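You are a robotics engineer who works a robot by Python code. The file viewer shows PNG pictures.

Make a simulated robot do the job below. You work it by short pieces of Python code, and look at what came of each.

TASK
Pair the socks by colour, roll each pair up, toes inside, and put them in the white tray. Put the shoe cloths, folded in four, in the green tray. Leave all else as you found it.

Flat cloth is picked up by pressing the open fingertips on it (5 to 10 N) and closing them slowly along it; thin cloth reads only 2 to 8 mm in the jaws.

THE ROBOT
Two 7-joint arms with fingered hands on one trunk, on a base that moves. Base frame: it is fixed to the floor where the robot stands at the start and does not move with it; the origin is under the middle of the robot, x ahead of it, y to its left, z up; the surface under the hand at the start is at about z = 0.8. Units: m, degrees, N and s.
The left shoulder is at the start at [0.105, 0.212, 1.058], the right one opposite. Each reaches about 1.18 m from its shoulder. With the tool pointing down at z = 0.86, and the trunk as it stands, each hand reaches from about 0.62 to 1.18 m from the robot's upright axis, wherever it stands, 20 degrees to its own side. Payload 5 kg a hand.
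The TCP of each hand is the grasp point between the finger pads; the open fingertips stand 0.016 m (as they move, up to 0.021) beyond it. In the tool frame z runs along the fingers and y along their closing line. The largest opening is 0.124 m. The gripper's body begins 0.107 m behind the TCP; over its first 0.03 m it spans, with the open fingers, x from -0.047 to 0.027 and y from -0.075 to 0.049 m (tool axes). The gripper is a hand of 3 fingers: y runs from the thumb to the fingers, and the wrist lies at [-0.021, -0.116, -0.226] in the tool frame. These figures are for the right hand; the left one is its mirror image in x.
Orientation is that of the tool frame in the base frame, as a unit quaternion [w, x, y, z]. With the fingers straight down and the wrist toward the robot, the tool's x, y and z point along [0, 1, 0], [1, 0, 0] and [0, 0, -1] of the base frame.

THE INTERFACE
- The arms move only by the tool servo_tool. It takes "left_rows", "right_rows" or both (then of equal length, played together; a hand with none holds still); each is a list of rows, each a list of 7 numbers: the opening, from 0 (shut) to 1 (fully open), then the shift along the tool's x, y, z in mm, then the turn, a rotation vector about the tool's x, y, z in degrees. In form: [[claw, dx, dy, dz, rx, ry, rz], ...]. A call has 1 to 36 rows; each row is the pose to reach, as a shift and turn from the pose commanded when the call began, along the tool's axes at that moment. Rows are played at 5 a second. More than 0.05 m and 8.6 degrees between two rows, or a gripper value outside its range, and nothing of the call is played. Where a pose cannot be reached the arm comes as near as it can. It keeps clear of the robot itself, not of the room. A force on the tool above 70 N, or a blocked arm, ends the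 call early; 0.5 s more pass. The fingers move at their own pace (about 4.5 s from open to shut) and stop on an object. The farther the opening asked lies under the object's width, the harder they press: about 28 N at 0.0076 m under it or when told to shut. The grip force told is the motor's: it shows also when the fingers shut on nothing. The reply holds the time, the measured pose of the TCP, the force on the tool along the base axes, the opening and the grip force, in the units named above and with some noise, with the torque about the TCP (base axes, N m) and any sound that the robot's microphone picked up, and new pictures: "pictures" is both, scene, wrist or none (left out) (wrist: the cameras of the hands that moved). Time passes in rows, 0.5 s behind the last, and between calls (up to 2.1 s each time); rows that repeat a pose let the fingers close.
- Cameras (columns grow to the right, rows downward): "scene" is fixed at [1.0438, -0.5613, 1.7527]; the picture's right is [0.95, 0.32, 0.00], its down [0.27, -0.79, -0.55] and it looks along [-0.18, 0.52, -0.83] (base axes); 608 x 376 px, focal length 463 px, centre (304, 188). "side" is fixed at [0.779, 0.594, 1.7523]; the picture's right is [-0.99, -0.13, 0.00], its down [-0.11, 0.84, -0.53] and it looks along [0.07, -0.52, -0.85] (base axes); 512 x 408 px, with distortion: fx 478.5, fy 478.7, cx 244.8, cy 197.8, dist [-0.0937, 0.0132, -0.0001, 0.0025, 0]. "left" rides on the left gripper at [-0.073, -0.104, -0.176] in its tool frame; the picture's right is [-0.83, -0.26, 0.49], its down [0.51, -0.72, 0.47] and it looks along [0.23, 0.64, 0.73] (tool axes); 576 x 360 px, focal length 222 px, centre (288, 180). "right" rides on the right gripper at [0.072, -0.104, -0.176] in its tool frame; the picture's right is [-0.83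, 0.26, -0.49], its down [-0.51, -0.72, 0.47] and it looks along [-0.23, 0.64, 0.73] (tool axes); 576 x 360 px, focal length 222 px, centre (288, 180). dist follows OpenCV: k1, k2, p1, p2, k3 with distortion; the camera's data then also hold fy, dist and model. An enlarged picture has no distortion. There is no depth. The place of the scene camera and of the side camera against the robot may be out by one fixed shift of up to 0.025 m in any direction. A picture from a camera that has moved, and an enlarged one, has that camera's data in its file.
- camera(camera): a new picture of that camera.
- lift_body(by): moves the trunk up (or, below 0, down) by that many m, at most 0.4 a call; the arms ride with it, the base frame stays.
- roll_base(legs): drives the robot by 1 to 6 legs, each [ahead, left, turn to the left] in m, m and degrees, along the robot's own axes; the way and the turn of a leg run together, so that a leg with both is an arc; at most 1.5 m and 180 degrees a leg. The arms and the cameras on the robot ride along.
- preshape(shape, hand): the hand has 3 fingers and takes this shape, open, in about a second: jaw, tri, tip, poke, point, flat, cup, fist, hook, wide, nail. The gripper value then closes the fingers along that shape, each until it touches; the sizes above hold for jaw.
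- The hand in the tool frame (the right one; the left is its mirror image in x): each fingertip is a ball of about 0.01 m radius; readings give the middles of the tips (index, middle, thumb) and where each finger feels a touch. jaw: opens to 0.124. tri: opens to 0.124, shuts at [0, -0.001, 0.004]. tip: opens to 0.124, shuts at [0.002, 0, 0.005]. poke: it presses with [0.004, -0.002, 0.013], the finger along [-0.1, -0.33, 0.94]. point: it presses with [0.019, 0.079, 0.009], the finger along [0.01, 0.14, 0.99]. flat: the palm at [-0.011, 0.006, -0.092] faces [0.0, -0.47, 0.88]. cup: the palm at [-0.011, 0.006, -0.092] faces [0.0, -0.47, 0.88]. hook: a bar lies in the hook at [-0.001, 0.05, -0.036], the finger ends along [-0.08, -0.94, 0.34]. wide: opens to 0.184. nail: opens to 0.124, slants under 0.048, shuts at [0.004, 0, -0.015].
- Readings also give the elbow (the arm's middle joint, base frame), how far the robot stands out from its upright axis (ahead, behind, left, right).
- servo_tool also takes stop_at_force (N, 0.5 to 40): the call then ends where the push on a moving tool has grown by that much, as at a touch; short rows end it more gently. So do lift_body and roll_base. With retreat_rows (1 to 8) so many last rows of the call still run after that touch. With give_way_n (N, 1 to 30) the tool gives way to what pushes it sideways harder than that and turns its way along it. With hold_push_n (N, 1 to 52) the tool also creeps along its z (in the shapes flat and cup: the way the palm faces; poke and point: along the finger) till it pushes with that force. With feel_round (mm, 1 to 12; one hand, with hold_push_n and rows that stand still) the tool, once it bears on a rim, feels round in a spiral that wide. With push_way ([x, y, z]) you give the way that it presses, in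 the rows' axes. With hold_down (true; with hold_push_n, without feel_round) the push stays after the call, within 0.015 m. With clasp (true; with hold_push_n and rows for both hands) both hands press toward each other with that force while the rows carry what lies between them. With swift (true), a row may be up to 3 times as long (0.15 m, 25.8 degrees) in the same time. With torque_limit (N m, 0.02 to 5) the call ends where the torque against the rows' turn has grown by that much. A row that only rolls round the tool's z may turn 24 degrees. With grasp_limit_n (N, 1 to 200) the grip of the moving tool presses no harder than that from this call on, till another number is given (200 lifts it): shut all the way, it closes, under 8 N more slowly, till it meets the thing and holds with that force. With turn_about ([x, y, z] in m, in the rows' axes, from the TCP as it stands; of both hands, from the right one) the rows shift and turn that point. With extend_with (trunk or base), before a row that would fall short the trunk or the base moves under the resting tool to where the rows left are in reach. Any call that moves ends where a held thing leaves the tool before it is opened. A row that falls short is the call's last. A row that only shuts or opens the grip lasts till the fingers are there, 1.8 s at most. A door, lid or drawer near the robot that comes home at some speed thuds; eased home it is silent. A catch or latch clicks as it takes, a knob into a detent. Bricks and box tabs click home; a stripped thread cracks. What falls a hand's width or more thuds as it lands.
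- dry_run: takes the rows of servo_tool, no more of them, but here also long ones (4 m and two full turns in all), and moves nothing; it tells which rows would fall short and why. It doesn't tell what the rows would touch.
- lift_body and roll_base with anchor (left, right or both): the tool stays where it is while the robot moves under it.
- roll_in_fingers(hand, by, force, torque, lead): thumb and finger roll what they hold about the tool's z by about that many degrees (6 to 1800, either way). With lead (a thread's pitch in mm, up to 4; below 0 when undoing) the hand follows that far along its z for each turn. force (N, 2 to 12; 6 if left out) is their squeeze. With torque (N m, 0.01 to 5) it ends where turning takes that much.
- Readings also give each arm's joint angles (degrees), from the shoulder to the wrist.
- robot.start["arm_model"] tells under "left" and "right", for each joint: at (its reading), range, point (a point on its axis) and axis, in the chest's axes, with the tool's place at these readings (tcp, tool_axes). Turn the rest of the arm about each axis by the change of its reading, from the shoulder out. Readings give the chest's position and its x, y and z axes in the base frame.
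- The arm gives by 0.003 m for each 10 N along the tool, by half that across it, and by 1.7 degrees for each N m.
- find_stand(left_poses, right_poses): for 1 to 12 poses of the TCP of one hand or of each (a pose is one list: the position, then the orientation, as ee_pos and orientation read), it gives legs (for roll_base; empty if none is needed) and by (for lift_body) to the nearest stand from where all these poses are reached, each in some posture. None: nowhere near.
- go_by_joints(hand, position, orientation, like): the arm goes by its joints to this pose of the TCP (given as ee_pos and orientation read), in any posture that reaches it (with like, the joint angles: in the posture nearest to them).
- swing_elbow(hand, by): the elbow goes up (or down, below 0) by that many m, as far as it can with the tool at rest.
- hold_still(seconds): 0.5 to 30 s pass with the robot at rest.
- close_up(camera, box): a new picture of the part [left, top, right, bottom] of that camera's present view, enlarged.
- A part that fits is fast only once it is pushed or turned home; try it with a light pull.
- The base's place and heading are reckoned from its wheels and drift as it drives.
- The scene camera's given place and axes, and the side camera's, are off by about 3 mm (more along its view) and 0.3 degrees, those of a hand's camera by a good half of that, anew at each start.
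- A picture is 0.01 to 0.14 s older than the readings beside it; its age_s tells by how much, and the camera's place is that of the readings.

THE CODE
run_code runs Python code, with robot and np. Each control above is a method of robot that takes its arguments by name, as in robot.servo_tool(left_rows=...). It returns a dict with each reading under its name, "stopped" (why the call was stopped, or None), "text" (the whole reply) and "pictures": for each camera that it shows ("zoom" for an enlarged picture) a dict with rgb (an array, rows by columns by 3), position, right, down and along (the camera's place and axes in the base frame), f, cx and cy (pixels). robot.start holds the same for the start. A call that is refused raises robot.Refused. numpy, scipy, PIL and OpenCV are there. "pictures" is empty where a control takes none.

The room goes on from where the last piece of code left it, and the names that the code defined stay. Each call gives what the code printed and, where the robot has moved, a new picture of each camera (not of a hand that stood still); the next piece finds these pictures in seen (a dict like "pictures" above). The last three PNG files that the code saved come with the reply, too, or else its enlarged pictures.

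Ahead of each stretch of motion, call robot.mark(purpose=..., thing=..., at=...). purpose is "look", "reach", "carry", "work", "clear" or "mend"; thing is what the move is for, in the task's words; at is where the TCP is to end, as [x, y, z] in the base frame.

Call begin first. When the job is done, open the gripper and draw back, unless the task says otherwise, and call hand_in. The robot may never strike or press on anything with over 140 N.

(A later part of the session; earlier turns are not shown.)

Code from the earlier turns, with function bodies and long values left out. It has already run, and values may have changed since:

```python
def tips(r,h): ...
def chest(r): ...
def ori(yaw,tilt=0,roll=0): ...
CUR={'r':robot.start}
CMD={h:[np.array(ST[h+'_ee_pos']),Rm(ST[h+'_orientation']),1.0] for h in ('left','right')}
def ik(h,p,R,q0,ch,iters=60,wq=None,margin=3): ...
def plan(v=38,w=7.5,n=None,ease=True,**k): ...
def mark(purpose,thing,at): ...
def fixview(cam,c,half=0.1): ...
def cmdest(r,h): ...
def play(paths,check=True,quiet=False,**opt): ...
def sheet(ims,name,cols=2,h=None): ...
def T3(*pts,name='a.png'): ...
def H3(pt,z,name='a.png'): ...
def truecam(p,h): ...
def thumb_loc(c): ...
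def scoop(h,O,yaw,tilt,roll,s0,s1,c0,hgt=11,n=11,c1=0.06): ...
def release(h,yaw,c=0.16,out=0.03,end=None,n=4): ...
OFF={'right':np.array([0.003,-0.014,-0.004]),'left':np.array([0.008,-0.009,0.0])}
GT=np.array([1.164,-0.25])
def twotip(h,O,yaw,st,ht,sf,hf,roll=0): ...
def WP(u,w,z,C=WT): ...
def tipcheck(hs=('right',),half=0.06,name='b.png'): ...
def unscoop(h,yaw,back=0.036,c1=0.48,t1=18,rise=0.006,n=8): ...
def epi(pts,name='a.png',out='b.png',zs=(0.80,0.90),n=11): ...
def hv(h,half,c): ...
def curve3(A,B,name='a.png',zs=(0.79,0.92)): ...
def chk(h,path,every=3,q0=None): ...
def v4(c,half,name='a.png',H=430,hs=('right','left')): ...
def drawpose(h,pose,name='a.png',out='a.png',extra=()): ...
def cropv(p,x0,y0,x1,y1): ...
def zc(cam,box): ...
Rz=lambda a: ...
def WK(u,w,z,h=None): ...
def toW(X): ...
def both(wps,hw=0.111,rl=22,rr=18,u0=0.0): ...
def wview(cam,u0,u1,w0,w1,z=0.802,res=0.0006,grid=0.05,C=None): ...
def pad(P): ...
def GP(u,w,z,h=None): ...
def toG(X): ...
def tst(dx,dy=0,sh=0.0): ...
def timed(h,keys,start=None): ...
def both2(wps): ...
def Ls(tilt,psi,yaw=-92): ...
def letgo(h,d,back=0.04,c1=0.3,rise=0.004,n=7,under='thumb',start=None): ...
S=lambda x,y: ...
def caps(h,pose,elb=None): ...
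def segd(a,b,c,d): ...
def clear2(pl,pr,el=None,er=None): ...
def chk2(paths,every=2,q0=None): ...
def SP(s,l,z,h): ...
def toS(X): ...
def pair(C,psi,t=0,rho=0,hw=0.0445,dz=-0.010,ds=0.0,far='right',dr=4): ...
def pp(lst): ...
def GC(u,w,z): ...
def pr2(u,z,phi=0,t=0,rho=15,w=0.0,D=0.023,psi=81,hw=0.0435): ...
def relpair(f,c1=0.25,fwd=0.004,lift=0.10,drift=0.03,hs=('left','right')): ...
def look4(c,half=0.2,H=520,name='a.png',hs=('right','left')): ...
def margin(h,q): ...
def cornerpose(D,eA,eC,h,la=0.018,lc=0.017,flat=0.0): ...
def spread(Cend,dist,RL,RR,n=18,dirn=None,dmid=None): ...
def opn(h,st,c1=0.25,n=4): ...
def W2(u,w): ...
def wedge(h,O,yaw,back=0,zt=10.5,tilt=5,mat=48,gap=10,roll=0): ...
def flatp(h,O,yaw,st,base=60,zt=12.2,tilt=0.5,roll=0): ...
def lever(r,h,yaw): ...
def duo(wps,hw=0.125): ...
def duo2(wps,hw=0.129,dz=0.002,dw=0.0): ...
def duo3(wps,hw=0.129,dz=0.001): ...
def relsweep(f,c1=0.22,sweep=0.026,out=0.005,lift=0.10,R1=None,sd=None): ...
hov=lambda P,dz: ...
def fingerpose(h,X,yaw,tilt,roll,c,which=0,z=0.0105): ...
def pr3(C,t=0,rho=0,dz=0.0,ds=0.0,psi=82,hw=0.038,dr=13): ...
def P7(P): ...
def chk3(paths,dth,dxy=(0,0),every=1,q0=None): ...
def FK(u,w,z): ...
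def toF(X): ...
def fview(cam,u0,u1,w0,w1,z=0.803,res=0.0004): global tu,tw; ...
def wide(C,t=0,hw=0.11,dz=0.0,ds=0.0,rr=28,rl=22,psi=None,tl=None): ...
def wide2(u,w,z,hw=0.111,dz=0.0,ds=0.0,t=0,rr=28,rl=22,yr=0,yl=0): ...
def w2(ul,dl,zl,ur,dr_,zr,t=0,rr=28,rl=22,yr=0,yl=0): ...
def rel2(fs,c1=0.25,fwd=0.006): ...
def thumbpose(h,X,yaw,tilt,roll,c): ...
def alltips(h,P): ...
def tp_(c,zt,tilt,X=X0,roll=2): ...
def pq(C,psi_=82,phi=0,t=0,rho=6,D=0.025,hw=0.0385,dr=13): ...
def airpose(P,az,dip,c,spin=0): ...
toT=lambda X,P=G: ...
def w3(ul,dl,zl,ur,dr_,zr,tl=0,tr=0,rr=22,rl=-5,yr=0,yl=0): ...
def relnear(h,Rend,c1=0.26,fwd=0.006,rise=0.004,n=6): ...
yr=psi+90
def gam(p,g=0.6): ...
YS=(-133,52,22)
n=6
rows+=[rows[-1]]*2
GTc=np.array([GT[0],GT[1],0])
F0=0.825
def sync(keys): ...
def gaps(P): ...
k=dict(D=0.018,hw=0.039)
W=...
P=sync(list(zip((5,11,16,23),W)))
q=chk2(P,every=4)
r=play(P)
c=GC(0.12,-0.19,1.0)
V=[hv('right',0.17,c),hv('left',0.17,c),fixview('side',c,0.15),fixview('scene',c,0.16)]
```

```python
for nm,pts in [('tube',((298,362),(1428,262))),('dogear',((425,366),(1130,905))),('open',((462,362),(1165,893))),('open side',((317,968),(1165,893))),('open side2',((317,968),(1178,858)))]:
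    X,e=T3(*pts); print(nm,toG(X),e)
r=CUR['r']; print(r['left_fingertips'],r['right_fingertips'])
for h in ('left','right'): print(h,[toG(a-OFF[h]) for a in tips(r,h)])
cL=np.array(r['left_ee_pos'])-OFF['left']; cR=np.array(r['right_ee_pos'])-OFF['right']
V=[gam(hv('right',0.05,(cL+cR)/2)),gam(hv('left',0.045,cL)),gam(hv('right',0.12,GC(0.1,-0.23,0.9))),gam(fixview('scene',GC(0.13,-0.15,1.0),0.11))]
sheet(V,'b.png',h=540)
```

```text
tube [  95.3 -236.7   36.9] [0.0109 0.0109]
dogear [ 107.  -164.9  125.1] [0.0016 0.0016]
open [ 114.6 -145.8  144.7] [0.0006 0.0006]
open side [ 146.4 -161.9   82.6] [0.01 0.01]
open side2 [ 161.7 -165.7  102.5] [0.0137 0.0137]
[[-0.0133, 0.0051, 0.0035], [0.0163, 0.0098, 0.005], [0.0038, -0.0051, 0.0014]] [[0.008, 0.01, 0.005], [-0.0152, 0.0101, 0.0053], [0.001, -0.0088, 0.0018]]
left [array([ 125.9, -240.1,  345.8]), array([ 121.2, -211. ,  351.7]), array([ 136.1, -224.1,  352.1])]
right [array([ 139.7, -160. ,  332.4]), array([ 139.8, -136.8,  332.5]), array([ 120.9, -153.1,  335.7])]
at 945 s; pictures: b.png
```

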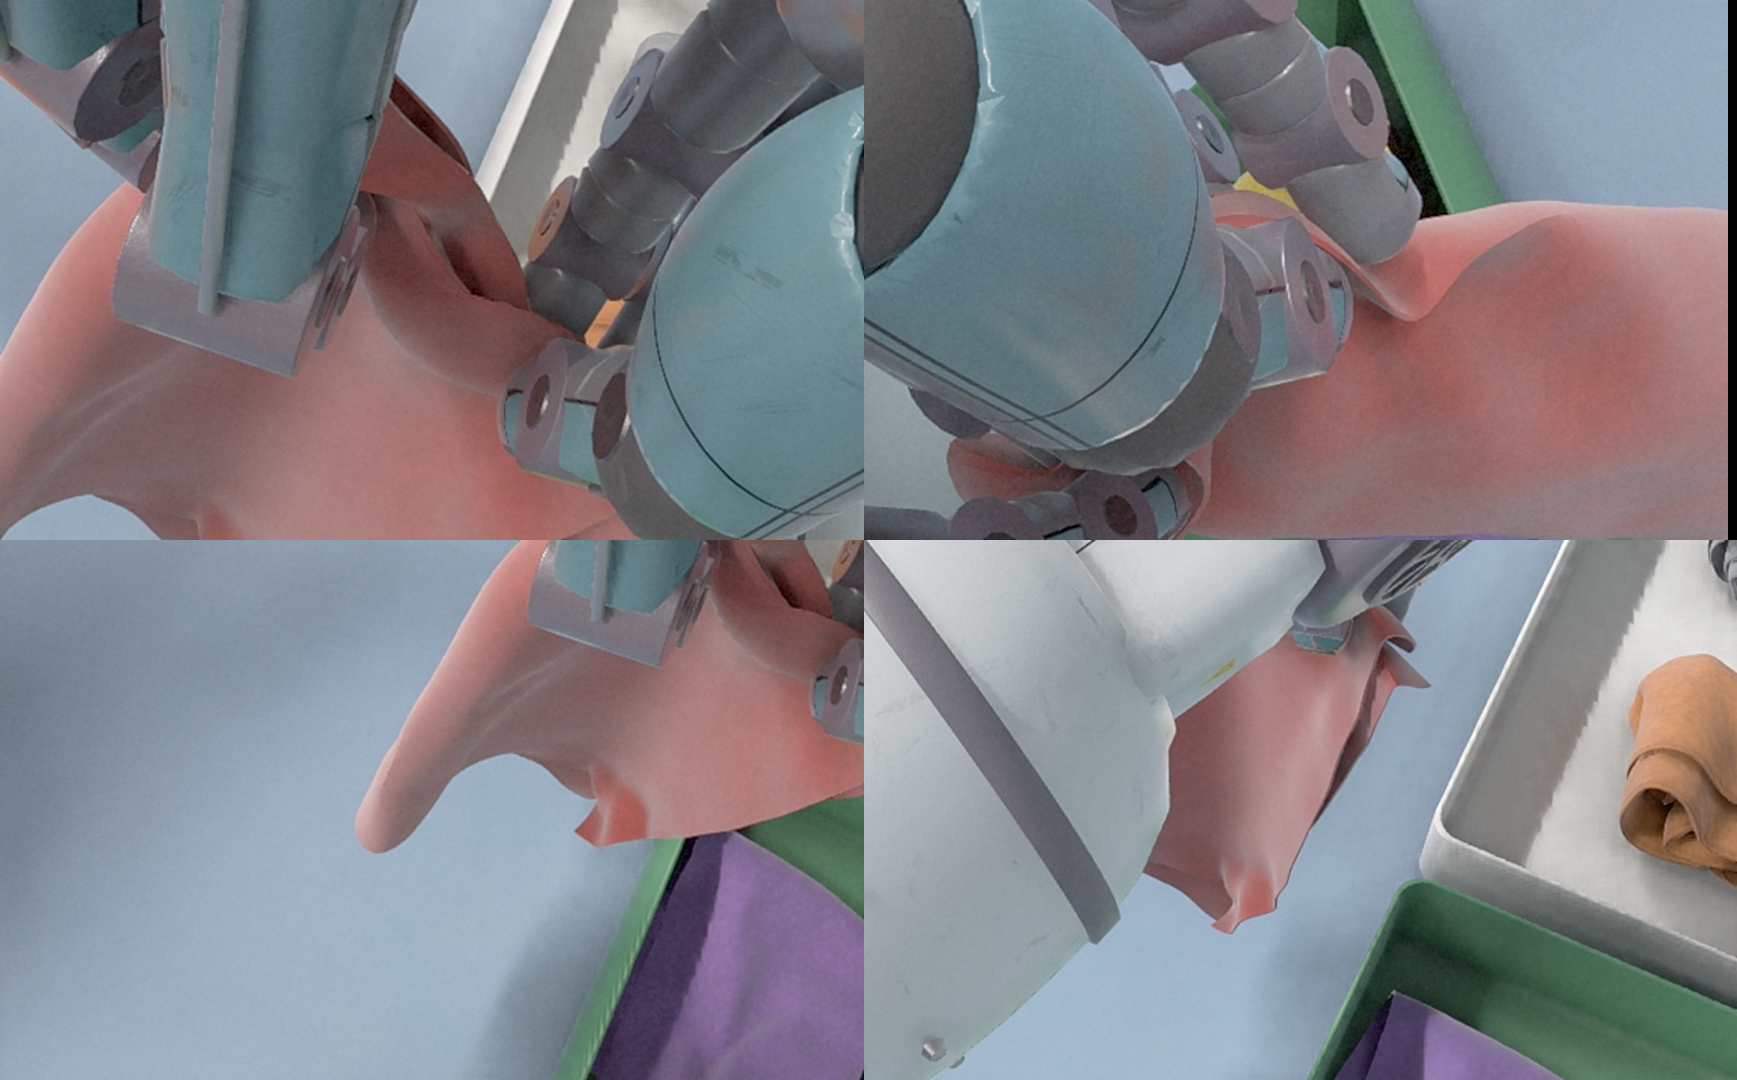

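```python
for z in (0.875,0.89,0.905,0.92):
    print(z,'tube R',toG(H3((372,851),z,name='b.png')),'mid R',toG(H3((512,754),z,name='b.png')),'bot layer R',toG(H3((592,797),z,name='b.png')),'| L',toG(H3((1428,262),z)),toG(H3((1405,207),z)),toG(H3((1400,310),z)),toG(H3((1340,331),z)),'| side',toG(H3((317,968),z)),toG(H3((360,977),z)),'| scene',toG(H3((1150,877),z,name='b.png')))
V=[gam(hv('left',0.12,GC(0.1,-0.23,0.92))),gam(fixview('side',GC(0.13,-0.17,0.92),0.06))]
sheet(V,'c.png',h=540)
```

```text
0.875 tube R [  80.1 -241.9   75. ] mid R [ 141.6 -210.9   75. ] bot layer R [ 139.3 -164.8   75. ] | L [ 112.1 -236.8   75. ] [  67.5 -244.5   75. ] [ 132.2 -199.4   75. ] [ 125.2 -147.    75. ] | side [ 138.  -168.7   75. ] [ 137.1 -196.9   75. ] | scene [ 141.9 -214.9   75. ]
0.89 tube R [  78.2 -241.5   90. ] mid R [ 137.6 -211.6   90. ] bot layer R [ 135.3 -166.9   90. ] | L [ 116.3 -240.5   90. ] [  73.3 -247.8   90. ] [ 135.8 -204.4   90. ] [ 129.  -153.7   90. ] | side [ 148.8 -174.3   90. ] [ 147.9 -202.    90. ] | scene [ 133.7 -212.1   90. ]
0.905 tube R [  76.4 -241.   105. ] mid R [ 133.6 -212.2  105. ] bot layer R [ 131.4 -169.2  105. ] | L [ 120.6 -244.2  105. ] [  79.2 -251.2  105. ] [ 139.4 -209.5  105. ] [ 132.8 -160.5  105. ] | side [ 159.7 -179.9  105. ] [ 158.7 -207.1  105. ] | scene [ 125.3 -209.3  105. ]
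0.92 tube R [  74.5 -240.6  120. ] mid R [ 129.6 -212.9  120. ] bot layer R [ 127.5 -171.4  120. ] | L [ 124.9 -247.8  120. ] [  85.  -254.7  120. ] [ 142.9 -214.4  120. ] [ 136.7 -167.3  120. ] | side [ 170.6 -185.6  120. ] [ 169.6 -212.2  120. ] | scene [ 117.  -206.5  120. ]
at 945 s; pictures: c.png
```

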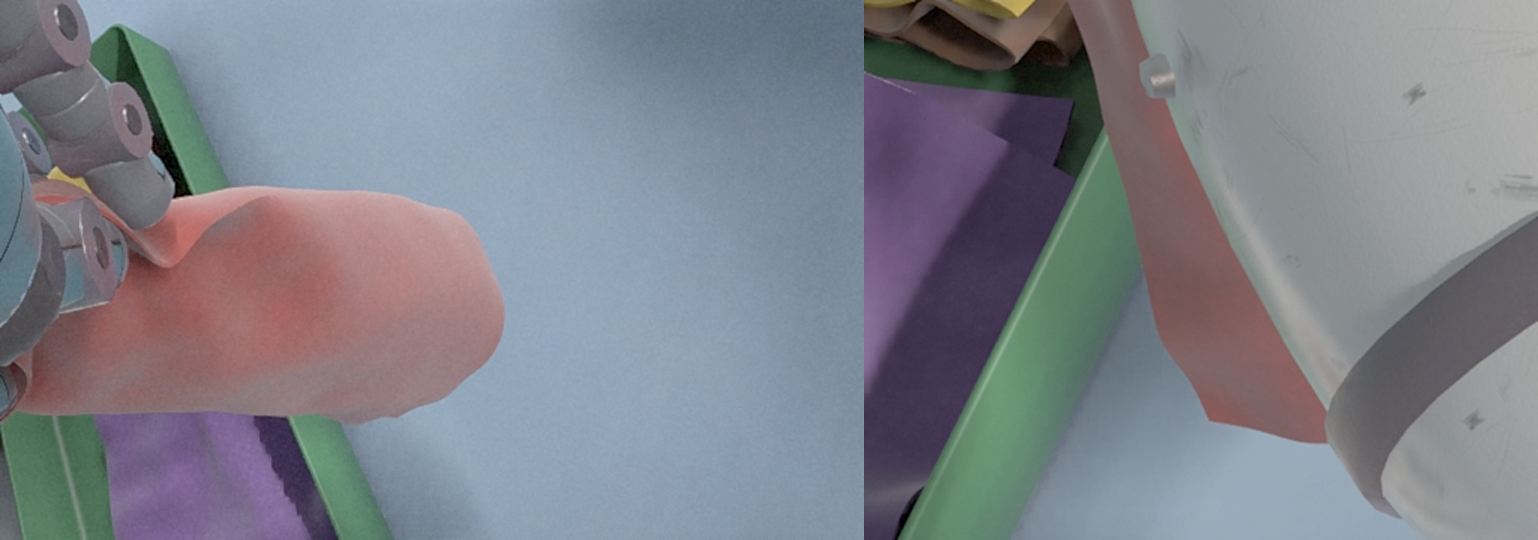

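```python
for dr in (0,3,6,9,13):
  for dy in (0,-15):
    w=pq(GC(0.15,-0.12,1.15),81,0,rho=10,D=0.012,hw=0.038,dr=dr)
    w['left']=(w['left'][0],ori(81-180+dy,0,10+dr/2),0)
    print(dr,dy,end=' '); chk2({h:[w[h]] for h in w},every=1)
```

```text
0 0 0 (np.float64(-0.004), 6, 6) {'left': (0, 0, 79), 'right': (0, 0, 67)}
{'left': array([120.,  34., -66.,  79., 109., -84., -53.]), 'right': array([126.,  21., -77.,  67., 103., -70., -38.])}
0 -15 0 (np.float64(-0.004), 6, 6) {'left': (0, 0, 72), 'right': (0, 0, 67)}
{'left': array([120.,  30., -65.,  73., 114., -92., -69.]), 'right': array([126.,  21., -77.,  67., 103., -70., -38.])}
3 0 0 (np.float64(0.002), 6, 6) {'left': (0, 0, 80), 'right': (0, 0, 65)}
{'left': array([120.,  34., -65.,  81., 108., -82., -54.]), 'right': array([126.,  20., -77.,  66., 104., -71., -39.])}
3 -15 0 (np.float64(0.003), 6, 6) {'left': (0, 0, 74), 'right': (0, 0, 65)}
{'left': array([120.,  31., -65.,  74., 114., -91., -69.]), 'right': array([126.,  20., -77.,  66., 104., -71., -39.])}
6 0 0 (np.float64(0.009), 6, 6) {'left': (0, 0, 81), 'right': (0, 0, 64)}
{'left': array([119.,  35., -65.,  82., 107., -81., -54.]), 'right': array([126.,  20., -77.,  65., 105., -72., -39.])}
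6 -15 0 (np.float64(0.009), 6, 6) {'left': (0, 0, 75), 'right': (0, 0, 64)}
{'left': array([119.,  32., -64.,  75., 113., -89., -69.]), 'right': array([126.,  20., -77.,  65., 105., -72., -39.])}
9 0 0 (np.float64(0.015), 6, 6) {'left': (0, 0, 83), 'right': (0, 0, 63)}
{'left': array([119.,  35., -65.,  83., 107., -80., -54.]), 'right': array([126.,  19., -77.,  63., 106., -73., -39.])}
9 -15 0 (np.float64(0.015), 6, 6) {'left': (0, 0, 76), 'right': (0, 0, 63)}
{'left': array([119.,  32., -64.,  77., 113., -88., -70.]), 'right': array([126.,  19., -77.,  63., 106., -73., -39.])}
13 0 0 (np.float64(0.024), 6, 6) {'left': (0, 0, 84), 'right': (0, 0, 61)}
{'left': array([119.,  36., -65.,  85., 106., -79., -54.]), 'right': array([125.,  18., -77.,  61., 108., -74., -40.])}
13 -15 0 (np.float64(0.023), 1, 3) {'left': (0, 0, 78), 'right': (0, 0, 61)}
{'left': array([118.,  33., -63.,  78., 112., -87., -70.]), 'right': array([125.,  18., -77.,  61., 108., -74., -40.])}
at 945 s; pictures: none, as the robot has not moved
```

```python
def pr4(C,psi_=81,phi=0,t=0,rho=10,D=0.012,hw=0.0375,dr=4,dt=6,yl=0,yr_=0):
    w=pq(C,psi_,phi,t,rho,D=D,hw=hw,dr=dr)
    return dict(right=(w['right'][0],ori(psi_+yr_,t+dt,-rho+dr/2),0),left=(w['left'][0],ori(psi_-180+yl,-t+dt,rho+dr/2),0))
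for dr in (2,5):
  for dt in (0,4,8):
   for yl,yr_ in ((0,0),(-8,0),(-8,6)):
    w=pr4(GC(0.16,-0.02,1.15),76,rho=13,dr=dr,dt=dt,yl=yl,yr_=yr_)
    r=CUR['r']; ch=chest(r); El={};e={}
    for h in w:
        q_,ep,ea,L=ik(h,w[h][0],w[h][1],np.array(r[h+'_joint angles']),ch); El[h]=L[3]; e[h]=(round(ep*1000),int(q_[3]),int(q_[5]))
    print(dr,dt,yl,yr_,clear2(w['left'],w['right'],El['left'],El['right']),e)
print(robot.start['arm_model']['left']['range'])
```

```text
2 0 0 0 (np.float64(-0.002), 6, 6) {'right': (0, 42, -70), 'left': (0, 55, -87)}
2 0 -8 0 (np.float64(-0.001), 6, 6) {'right': (0, 42, -70), 'left': (0, 50, -92)}
2 0 -8 6 (np.float64(-0.0), 6, 6) {'right': (0, 37, -73), 'left': (0, 50, -92)}
2 4 0 0 (np.float64(0.0), 6, 6) {'right': (0, 45, -67), 'left': (0, 55, -86)}
2 4 -8 0 (np.float64(-0.0), 6, 6) {'right': (0, 45, -67), 'left': (0, 49, -92)}
2 4 -8 6 (np.float64(0.001), 6, 6) {'right': (0, 40, -71), 'left': (0, 49, -92)}
2 8 0 0 (np.float64(0.003), 6, 6) {'right': (0, 48, -64), 'left': (0, 54, -85)}
2 8 -8 0 (np.float64(0.002), 6, 6) {'right': (0, 48, -64), 'left': (0, 47, -92)}
2 8 -8 6 (np.float64(0.004), 6, 6) {'right': (0, 43, -68), 'left': (0, 47, -92)}
5 0 0 0 (np.float64(0.005), 6, 6) {'right': (0, 39, -71), 'left': (0, 57, -85)}
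5 0 -8 0 (np.float64(0.005), 6, 6) {'right': (0, 39, -71), 'left': (0, 52, -91)}
5 0 -8 6 (np.float64(0.006), 6, 6) {'right': (0, 34, -74), 'left': (0, 52, -91)}
5 4 0 0 (np.float64(0.006), 6, 6) {'right': (0, 43, -68), 'left': (0, 56, -85)}
5 4 -8 0 (np.float64(0.006), 6, 6) {'right': (0, 43, -68), 'left': (0, 50, -90)}
5 4 -8 6 (np.float64(0.006), 6, 6) {'right': (0, 37, -72), 'left': (0, 50, -90)}
5 8 0 0 (np.float64(0.009), 6, 6) {'right': (0, 46, -66), 'left': (0, 56, -84)}
5 8 -8 0 (np.float64(0.008), 6, 6) {'right': (0, 46, -66), 'left': (0, 49, -90)}
5 8 -8 6 (np.float64(0.01), 6, 6) {'right': (0, 40, -70), 'left': (0, 49, -90)}
[[-66.0, 170.0], [-23.0, 147.0], [-147.0, 147.0], [2.0, 144.0], [-164.0, 164.0], [-115.0, 115.0], [-172.0, 172.0]]
at 945 s; pictures: none, as the robot has not moved
```

```python
k=dict(D=0.011,hw=0.0375,dr=7,dt=3,yl=-6)
keys=[(5,pr4(GC(0.143,-0.135,1.155),77,rho=10,**k)),(12,pr4(GC(0.158,-0.02,1.152),71,rho=13,**k)),(16,pr4(GC(0.162,-0.004,1.130),70,rho=14,**k))]
P=sync(keys); print(gaps(P)); q=chk2(P,every=3)
mark('carry','red shoe cloth',GC(0.162,-0.004,1.13))
r=play(P); print(r['left_fingertips'],r['right_fingertips'])
c=GC(0.15,-0.005,0.88)
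V=[hv('right',0.13,c),hv('left',0.13,c),fixview('side',c,0.10),fixview('scene',GC(0.15,-0.005,0.93),0.14)]
sheet(V,'a.png',h=540)
```

```text
[79, 78, 77, 76, 76, 75, 75, 75, 75, 76, 76, 76, 76, 76, 76, 76]
0 (np.float64(0.023), 6, 6) {'left': (0, 0, 95), 'right': (0, 0, 77)}
3 (np.float64(0.013), 6, 6) {'left': (0, 0, 84), 'right': (0, 0, 73)}
6 (np.float64(0.009), 6, 6) {'left': (0, 0, 72), 'right': (0, 0, 64)}
9 (np.float64(0.01), 6, 6) {'left': (0, 0, 57), 'right': (0, 0, 51)}
12 (np.float64(0.01), 6, 6) {'left': (0, 0, 48), 'right': (0, 0, 43)}
15 (np.float64(0.01), 6, 6) {'left': (0, 0, 45), 'right': (0, 0, 42)}
{'left': array([121.,  20., -64.,  46., 112., -92., -90.]), 'right': array([125.,  11., -77.,  43., 102., -66., -44.])}
t 948.7 stopped: None
  left [1.1464, -0.0647, 1.1383] w 0.0 gf 28.5 F [2.4, -1.0, -2.9] q [120.8, 19.5, -63.5, 45.4, 111.6, -92.3, -90.2] elb [0.7589, 0.205, 1.22]
  right [1.2179, -0.0989, 1.1213] w 0.0022 gf 28.3 F [-2.9, 0.2, 2.8] q [125.1, 10.7, -77.3, 42.2, 101.8, -66.1, -44.3] elb [0.767, -0.402, 1.248]
   left joints allow a turn about the tool's z of: [30.0, -170.0] | right joints allow a turn about the tool's z of: [90.0, -10.0]
[[-0.0133, 0.0051, 0.0035], [0.0163, 0.0098, 0.005], [0.0038, -0.0051, 0.0014]] [[0.008, 0.01, 0.005], [-0.0152, 0.0101, 0.0053], [0.001, -0.0088, 0.0018]]
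at 949 s; pictures: scene, right, left, side, a.png
```

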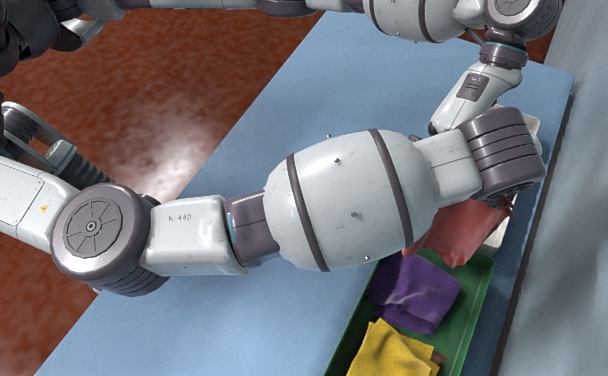

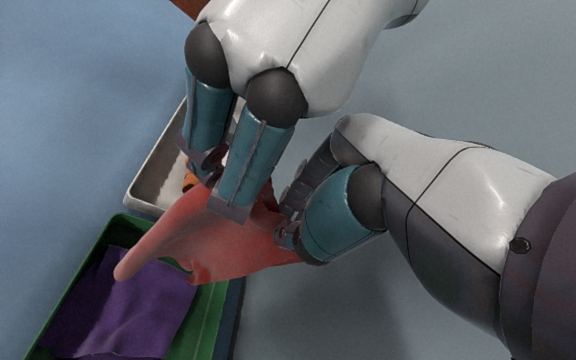

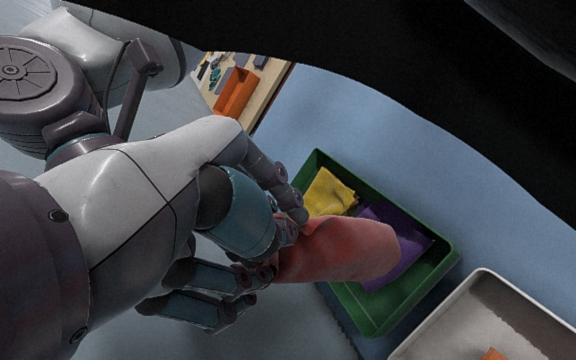

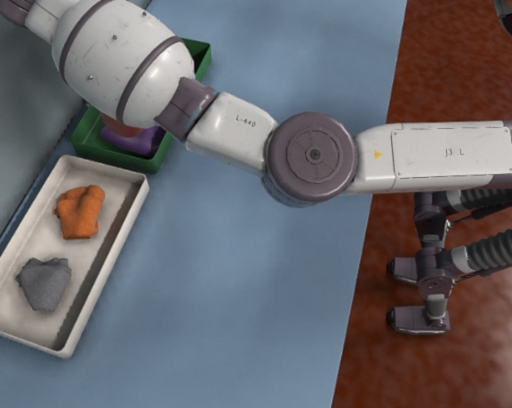

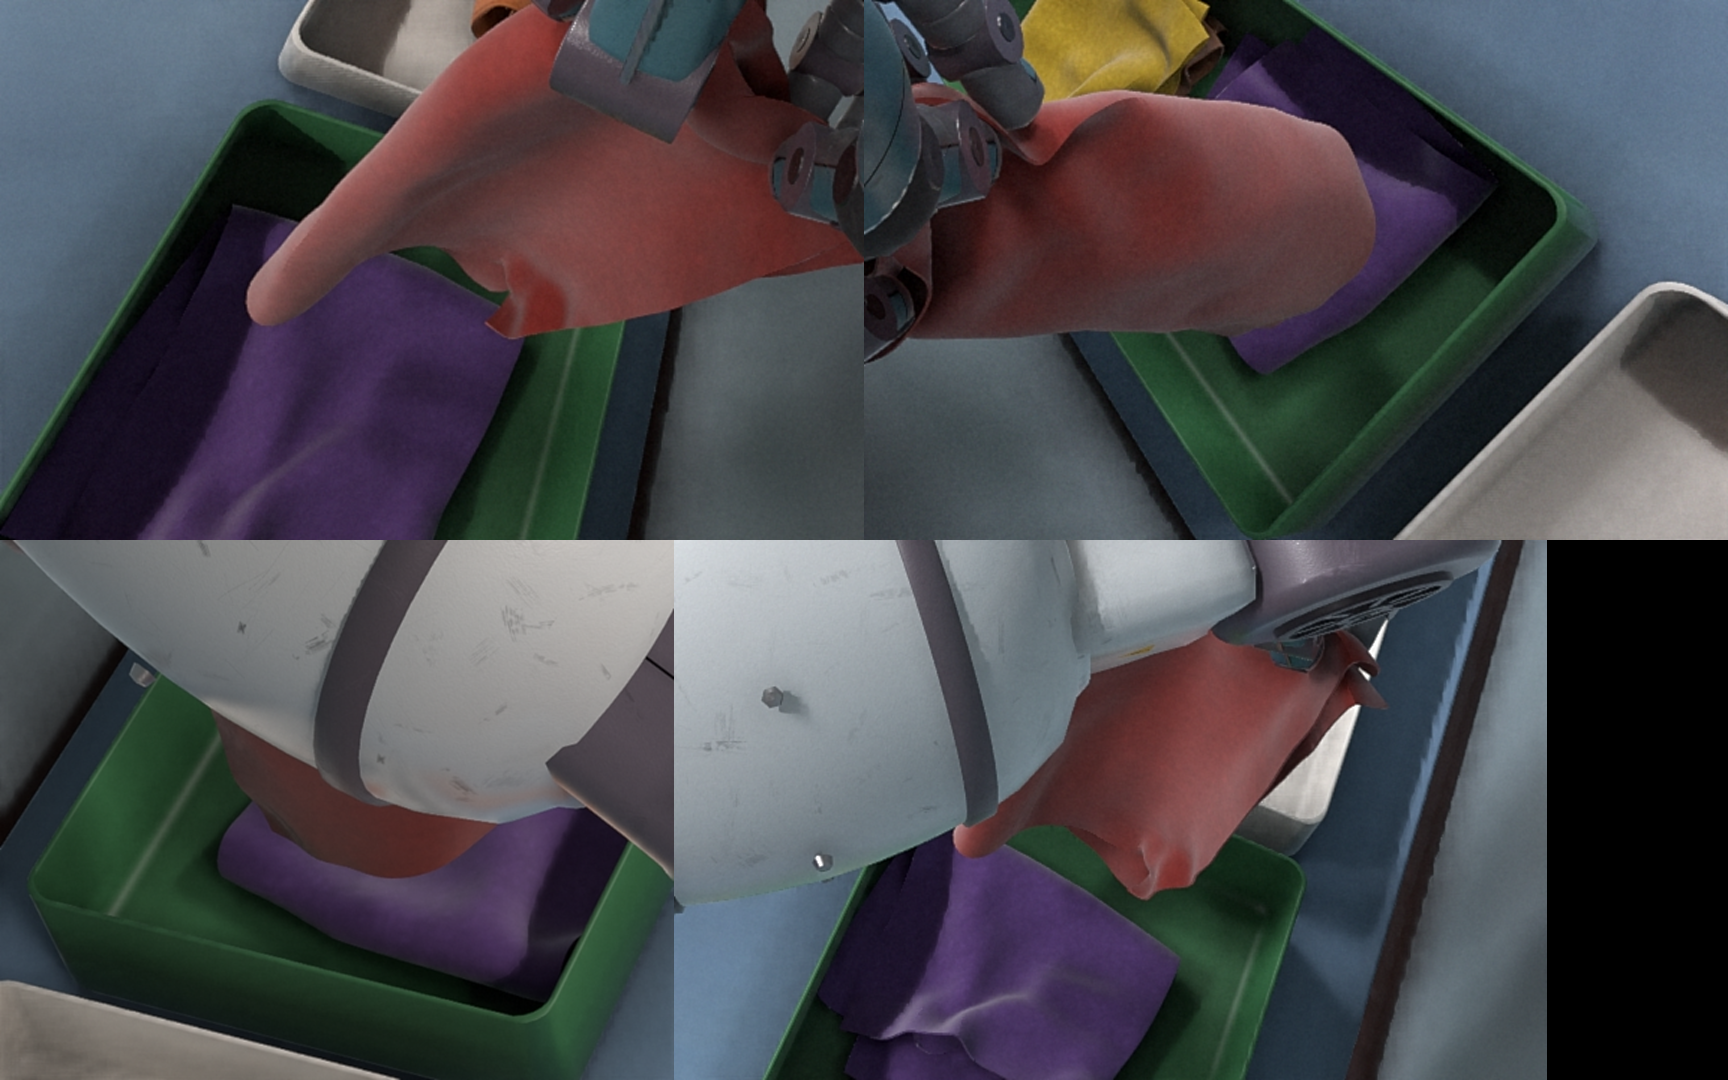

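```python
for nm,pts in [('tube R-scene',((262,324),(968,856))),('tube L-scene',((1333,130),(968,856))),('dogear',((488,323),(1131,887))),('dog2',((512,338),(1147,899))),('open L-side',((1228,336),(268,830))),('botlayer R-scene',((503,291),(1138,876)))]:
    X,e=T3(*pts); print(nm,toG(X),e)
E=curve3([(268,830),(310,853),(350,870),(390,878),(430,870),(465,850),(495,826)],[(1228,336),(1270,327),(1315,308),(1355,278),(1375,235),(1368,185),(1345,140)],zs=(0.84,0.93))
print([toG(x).round().tolist() for x in E])
E=curve3([(330,280),(380,252),(425,245),(455,262),(480,285)],[(985,852),(1010,838),(1040,826),(1075,828),(1100,850),(1125,878)],zs=(0.84,0.95))
print([toG(x).round().tolist() for x in E])
```

```text
tube R-scene [113.5 -61.6  89. ] [0.0002 0.0002]
tube L-scene [118.7 -64.5  78.2] [0.0027 0.0027]
dogear [128.5  20.5 103.8] [0.0009 0.0009]
dog2 [123.   30.1 110.3] [0.002 0.002]
open L-side [106.8  77.1  -8.8] [0.0056 0.0056]
botlayer R-scene [144.5  24.5  91.6] [0.0028 0.0028]
(268, 830) [([1.224, -0.113, 0.848], 1.1), ([1.223, -0.112, 0.85], 0.4), ([1.222, -0.11, 0.852], 0.3)]
(310, 853) [([1.198, -0.095, 0.86], 1.1), ([1.197, -0.094, 0.862], 0.1), ([1.197, -0.093, 0.863], 0.9)]
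(350, 870) [([1.179, -0.087, 0.863], 0.1)]
(390, 878) [([1.163, -0.085, 0.863], 0.6)]
(430, 870) [([1.146, -0.086, 0.87], 0.6)]
(465, 850) [([1.133, -0.093, 0.875], 0.4)]
(495, 826) [([1.123, -0.105, 0.877], 0.5)]
[[144.0, 38.0, 48.0], [158.0, 10.0, 60.0], [164.0, -10.0, 63.0], [163.0, -26.0, 63.0], [159.0, -43.0, 70.0], [150.0, -55.0, 75.0], [137.0, -62.0, 78.0]]
(330, 280) [([1.14, -0.11, 0.888], 0.1)]
(380, 252) [([1.157, -0.096, 0.886], 0.4)]
(425, 245) [([1.177, -0.09, 0.878], 0.1)]
(455, 262) [([1.195, -0.094, 0.865], 0.1), ([1.195, -0.094, 0.867], 0.6)]
(480, 285) [([1.207, -0.105, 0.875], 5.8)]
[[135.0, -45.0, 88.0], [151.0, -31.0, 86.0], [160.0, -12.0, 78.0], [159.0, 7.0, 66.0], [150.0, 20.0, 75.0]]
at 949 s; pictures: none, as the robot has not moved
```

```python
k=dict(D=-0.005,hw=0.0375,dr=7,dt=3,yl=-6)
P=sync([(4,pr4(GC(0.161,-0.002,1.121),67,rho=14,**k))]); print(gaps(P)); q=chk2(P,every=3)
mark('work','red shoe cloth',GC(0.161,-0.002,1.121))
r=play(P); print(r['left_fingertips'],r['right_fingertips'])
c=GC(0.15,-0.005,0.88)
V=[hv('right',0.13,c),hv('left',0.13,c),fixview('side',c,0.10),fixview('scene',GC(0.15,-0.005,0.93),0.14)]
sheet(V,'a.png',h=540)
```

```text
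[75, 75, 75, 75]
0 (np.float64(0.009), 6, 6) {'left': (0, 0, 44), 'right': (0, 0, 42)}
3 (np.float64(0.01), 6, 6) {'left': (0, 0, 43), 'right': (0, 0, 44)}
{'left': array([120.,  18., -64.,  43., 112., -94., -94.]), 'right': array([125.,  12., -78.,  44., 100., -64., -40.])}
t 950.3 stopped: None
  left [1.1478, -0.0625, 1.1214] w 0.0 gf 27.7 F [0.8, -0.5, -0.2] q [119.9, 18.6, -63.1, 43.2, 111.6, -94.0, -94.2] elb [0.7612, 0.199, 1.2131]
  right [1.2191, -0.1021, 1.1211] w 0.0022 gf 27.4 F [-0.7, 0.3, 0.0] q [125.1, 11.9, -78.0, 44.7, 100.2, -64.3, -40.3] elb [0.766, -0.4119, 1.247]
   left joints allow a turn about the tool's z of: [30.0, -170.0] | right joints allow a turn about the tool's z of: [90.0, -20.0]
[[-0.0133, 0.0051, 0.0035], [0.0163, 0.0098, 0.005], [0.0038, -0.0051, 0.0014]] [[0.008, 0.01, 0.005], [-0.0152, 0.0101, 0.0053], [-0.0003, -0.0087, 0.0019]]
at 951 s; pictures: scene, right, left, side, a.png
```

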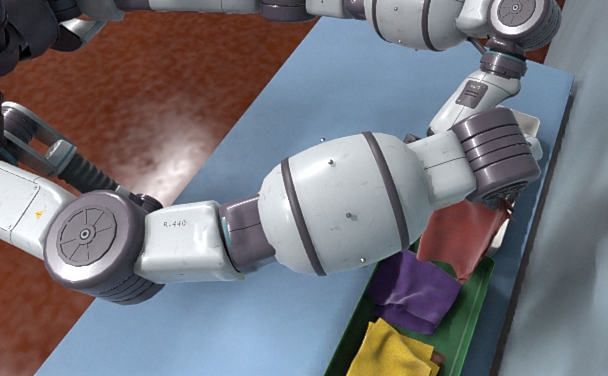

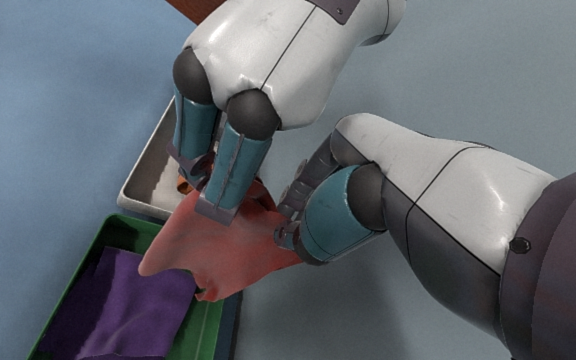

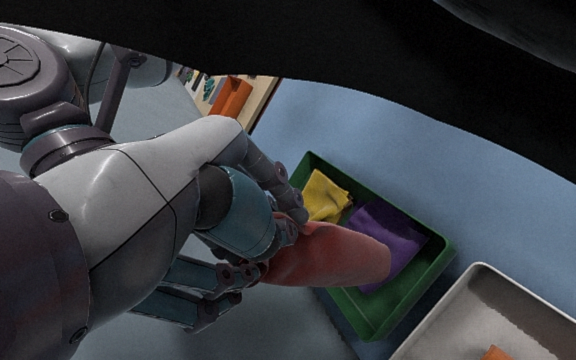

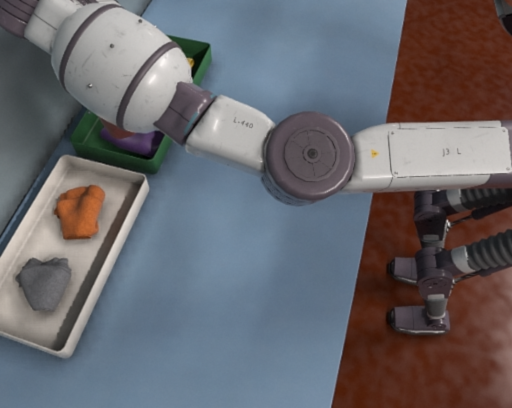

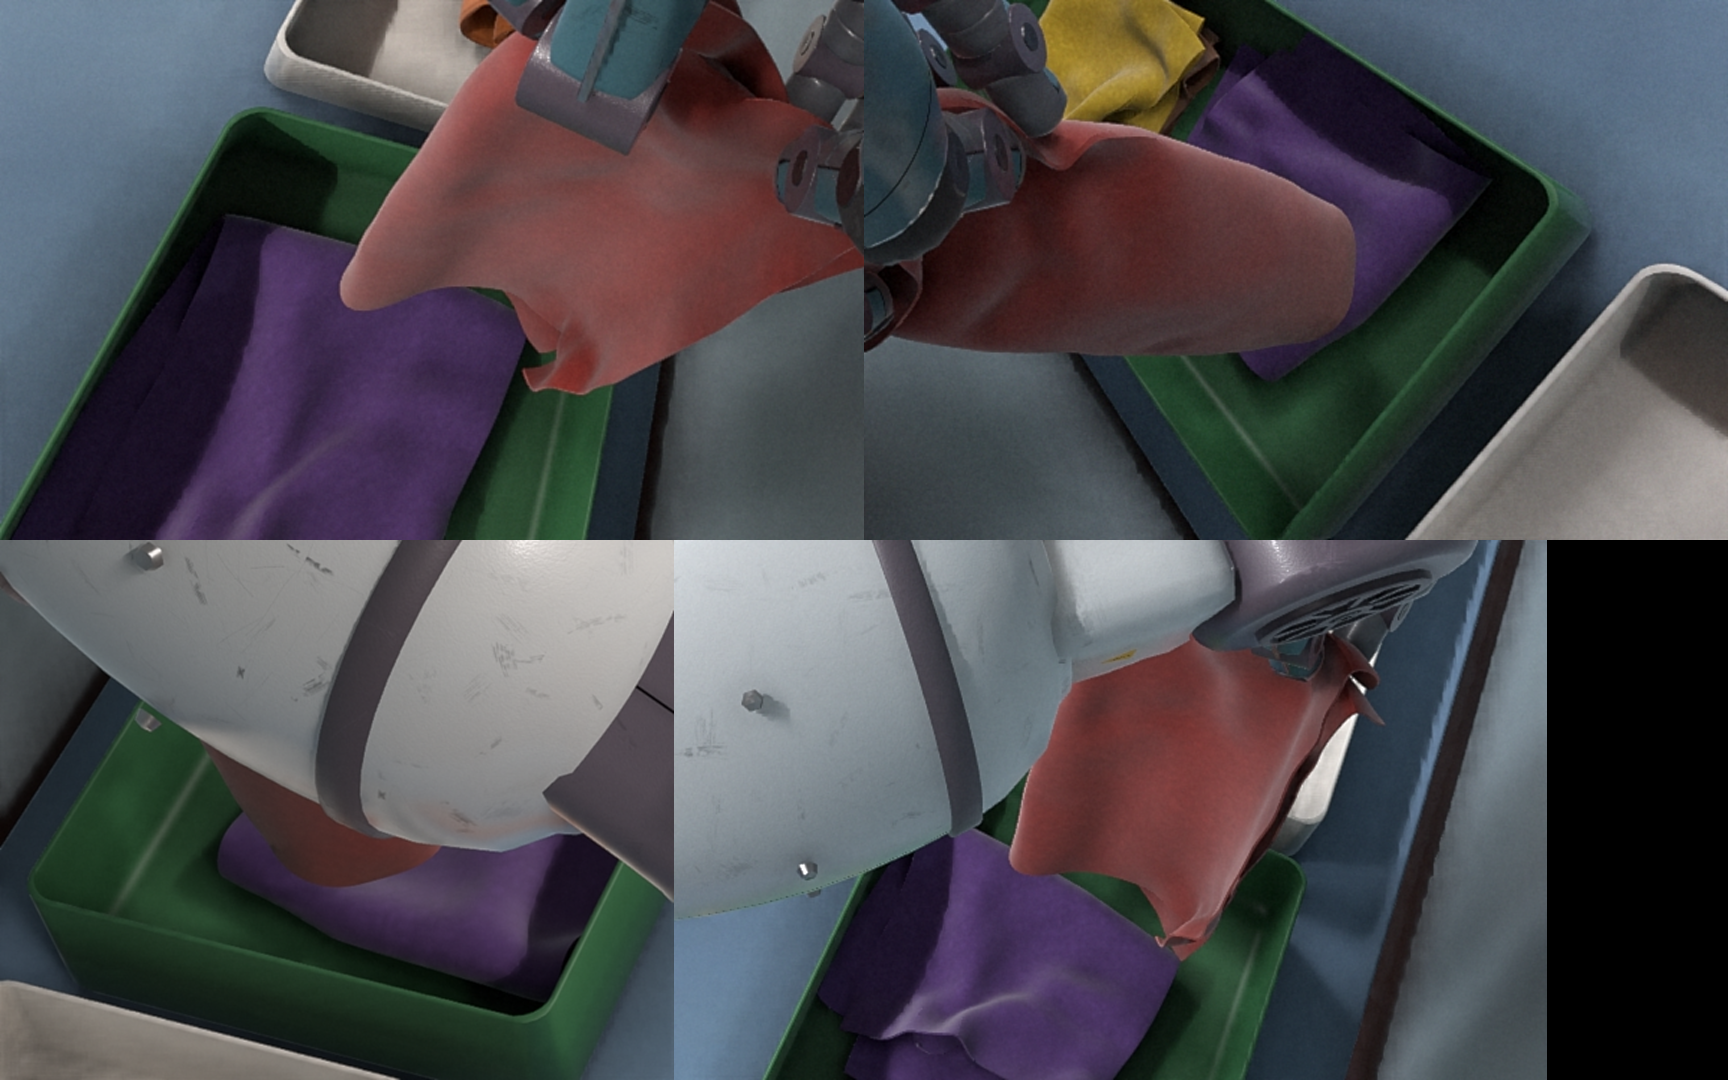

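```python
for nm,pts in [('tube R-scene',((358,309),(1025,873))),('dogear',((523,369),(1156,938))),('dog2',((530,390),(1162,948))),('botlayer R-scene',((548,352),(1180,960))),('notch',((505,291),(1141,886)))]:
    X,e=T3(*pts); print(nm,toG(X),e)
E=curve3([(265,845),(285,870),(310,884),(340,886),(380,878),(420,864),(440,848)],[(1245,352),(1310,341),(1335,330),(1350,305),(1355,260),(1350,225),(1335,206)],zs=(0.83,0.93))
print([toG(x).round().tolist() for x in E])
E=curve3([(400,302),(440,288),(480,287),(520,320),(535,345)],[(1025,873),(1060,873),(1100,874),(1141,886),(1160,915),(1168,940),(1180,960)],zs=(0.83,0.95))
print([toG(x).round().tolist() for x in E])
V=[gam(hv('right',0.06,GC(0.13,0.05,0.87))),gam(fixview('scene',GC(0.13,0.04,0.88),0.06))]
sheet(V,'b.png',h=520)
```

```text
tube R-scene [129.7 -29.5  68.6] [0.0016 0.0016]
dogear [111.   41.9  97.8] [0.0019 0.0019]
dog2 [102.4  45.  106.3] [0.0014 0.0014]
botlayer R-scene [122.6  61.9  67.5] [0.004 0.004]
notch [145.4  28.5  81.3] [0.0027 0.0027]
(265, 845) [([1.217, -0.096, 0.86], 2.1), ([1.215, -0.094, 0.863], 1.4), ([1.214, -0.092, 0.866], 0.6)]
(285, 870) [([1.207, -0.088, 0.857], 0.1)]
(310, 884) [([1.196, -0.083, 0.856], 0.3)]
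(340, 886) [([1.183, -0.082, 0.858], 0.7)]
(380, 878) [([1.169, -0.088, 0.858], 0.4)]
(420, 864) [([1.155, -0.097, 0.858], 0.4)]
(440, 848) [([1.149, -0.106, 0.858], 0.3)]
[[160.0, 29.0, 60.0], [167.0, 17.0, 58.0], [170.0, 6.0, 56.0], [169.0, -7.0, 58.0], [161.0, -20.0, 58.0], [150.0, -32.0, 58.0], [140.0, -37.0, 58.0]]
(400, 302) [([1.172, -0.114, 0.874], 0.1)]
(440, 288) [([1.189, -0.107, 0.871], 0.5)]
(480, 287) [([1.208, -0.106, 0.87], 0.6), ([1.208, -0.106, 0.871], 0.7)]
(520, 320) [([1.238, -0.119, 0.848], 5.0), ([1.237, -0.12, 0.852], 5.1), ([1.236, -0.12, 0.855], 5.3)]
(535, 345) [([1.246, -0.132, 0.854], 6.1)]
[[135.0, -13.0, 74.0], [145.0, 3.0, 71.0], [149.0, 22.0, 70.0], [141.0, 53.0, 48.0], [129.0, 63.0, 54.0]]
at 951 s; pictures: b.png
```

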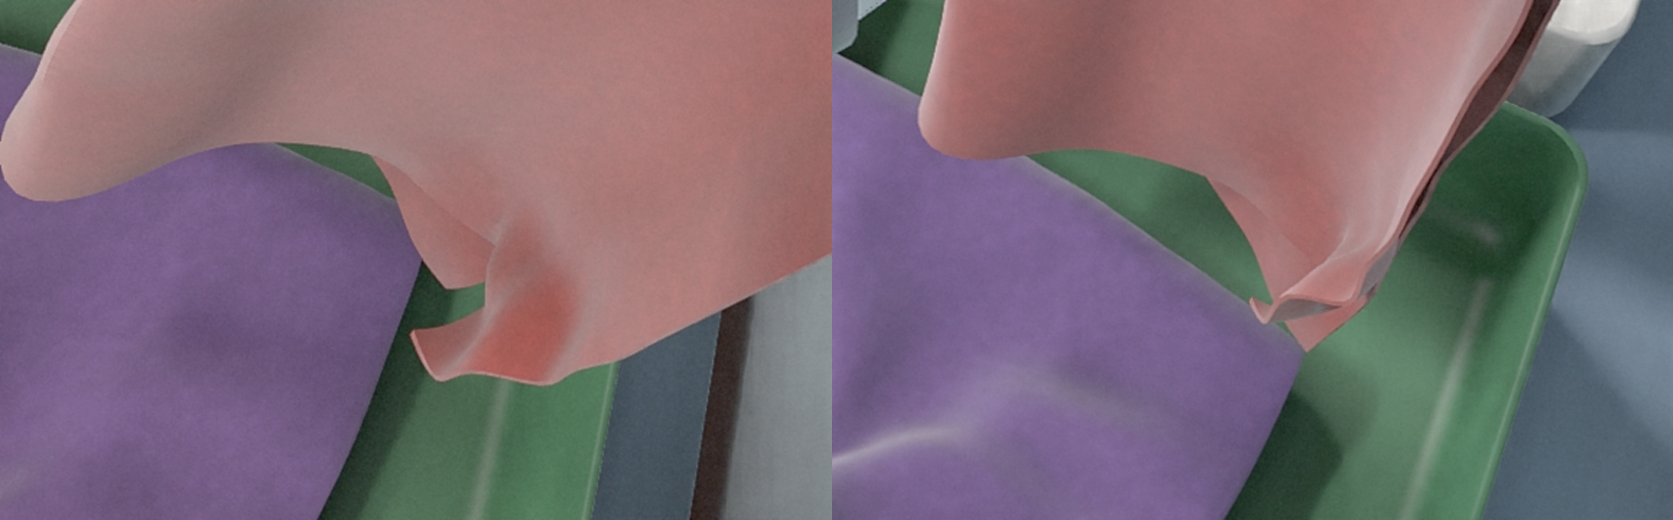

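```python
k=dict(D=-0.005,hw=0.038,dr=7,dt=3,yl=-6)
P=sync([(5,pr4(GC(0.10,-0.010,1.124),67,rho=14,**k)),(10,pr4(GC(0.042,-0.017,1.118),67,rho=14,**k)),(13,pr4(GC(0.034,-0.018,1.108),67,rho=14,**k))]); print(gaps(P)); q=chk2(P,every=3)
F0=0.828
W2_=[pr4(GC(0.045,-0.016,F0+0.255),69,rho=14,**k),pr4(GC(0.085,-0.014,F0+0.225),73,t=-2,rho=14,**k),pr4(GC(0.138,-0.012,F0+0.19),77,t=-4,rho=14,**k),pr4(GC(0.192,-0.010,F0+0.152),80,t=-4,rho=15,**k),pr4(GC(0.187,-0.010,F0+0.116),81,t=0,rho=15,**k),pr4(GC(0.15,-0.010,F0+0.088),81,t=4,rho=14,**k),pr4(GC(0.097,-0.010,F0+0.04),81,t=8,rho=13,**k)]
chk2({h:[w[h] for w in W2_] for h in ('left','right')},every=1,q0=q)
mark('carry','red shoe cloth',GC(0.034,-0.018,1.108))
r=play(P)
c=GC(0.03,-0.005,0.86)
V=[hv('right',0.12,c),hv('left',0.12,c),fixview('side',c,0.09),fixview('scene',GC(0.04,-0.005,0.88),0.11)]
sheet(V,'a.png',h=540)
```

```text
[76, 76, 76, 76, 76, 76, 76, 76, 76, 76, 76, 76, 76]
0 (np.float64(0.01), 6, 6) {'left': (0, 0, 43), 'right': (0, 0, 45)}
3 (np.float64(0.011), 6, 6) {'left': (0, 0, 47), 'right': (0, 0, 51)}
6 (np.float64(0.011), 6, 6) {'left': (0, 0, 50), 'right': (0, 0, 55)}
9 (np.float64(0.011), 6, 6) {'left': (0, 0, 52), 'right': (0, 0, 58)}
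12 (np.float64(0.011), 6, 6) {'left': (0, 0, 53), 'right': (0, 0, 60)}
{'left': array([118.,  15., -64.,  53., 110., -86., -84.]), 'right': array([123.,  27., -77.,  60., 101., -65., -40.])}
0 (np.float64(0.011), 6, 6) {'left': (0, 0, 55), 'right': (0, 0, 58)}
1 (np.float64(0.01), 6, 6) {'left': (0, 0, 57), 'right': (0, 0, 53)}
2 (np.float64(0.01), 6, 6) {'left': (0, 0, 58), 'right': (0, 0, 44)}
3 (np.float64(0.01), 6, 6) {'left': (0, 0, 59), 'right': (0, 0, 34)}
4 (np.float64(0.011), 6, 6) {'left': (0, 0, 61), 'right': (0, 0, 37)}
5 (np.float64(0.012), 6, 6) {'left': (0, 0, 62), 'right': (0, 0, 41)}
6 (np.float64(0.012), 6, 6) {'left': (0, 0, 61), 'right': (0, 0, 43)}
{'left': array([104.,  21., -72.,  62.,  97., -68., -77.]), 'right': array([105.,  17., -71.,  44., 110., -59., -72.])}
t 954.4 stopped: None
  left [1.1126, -0.1858, 1.1087] w 0.0 gf 28.1 F [1.5, -0.9, -0.8] q [117.8, 14.8, -64.7, 53.2, 110.4, -85.9, -83.8] elb [0.768, 0.1672, 1.1959]
  right [1.1845, -0.2261, 1.1073] w 0.0022 gf 28.1 F [-1.3, 0.6, 0.1] q [123.0, 27.3, -77.7, 60.1, 101.5, -64.8, -40.3] elb [0.7319, -0.535, 1.2291]
   left joints allow a turn about the tool's z of: [80.0, -170.0] | right joints allow a turn about the tool's z of: [90.0, -40.0]
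at 955 s; pictures: scene, right, left, side, a.png
```

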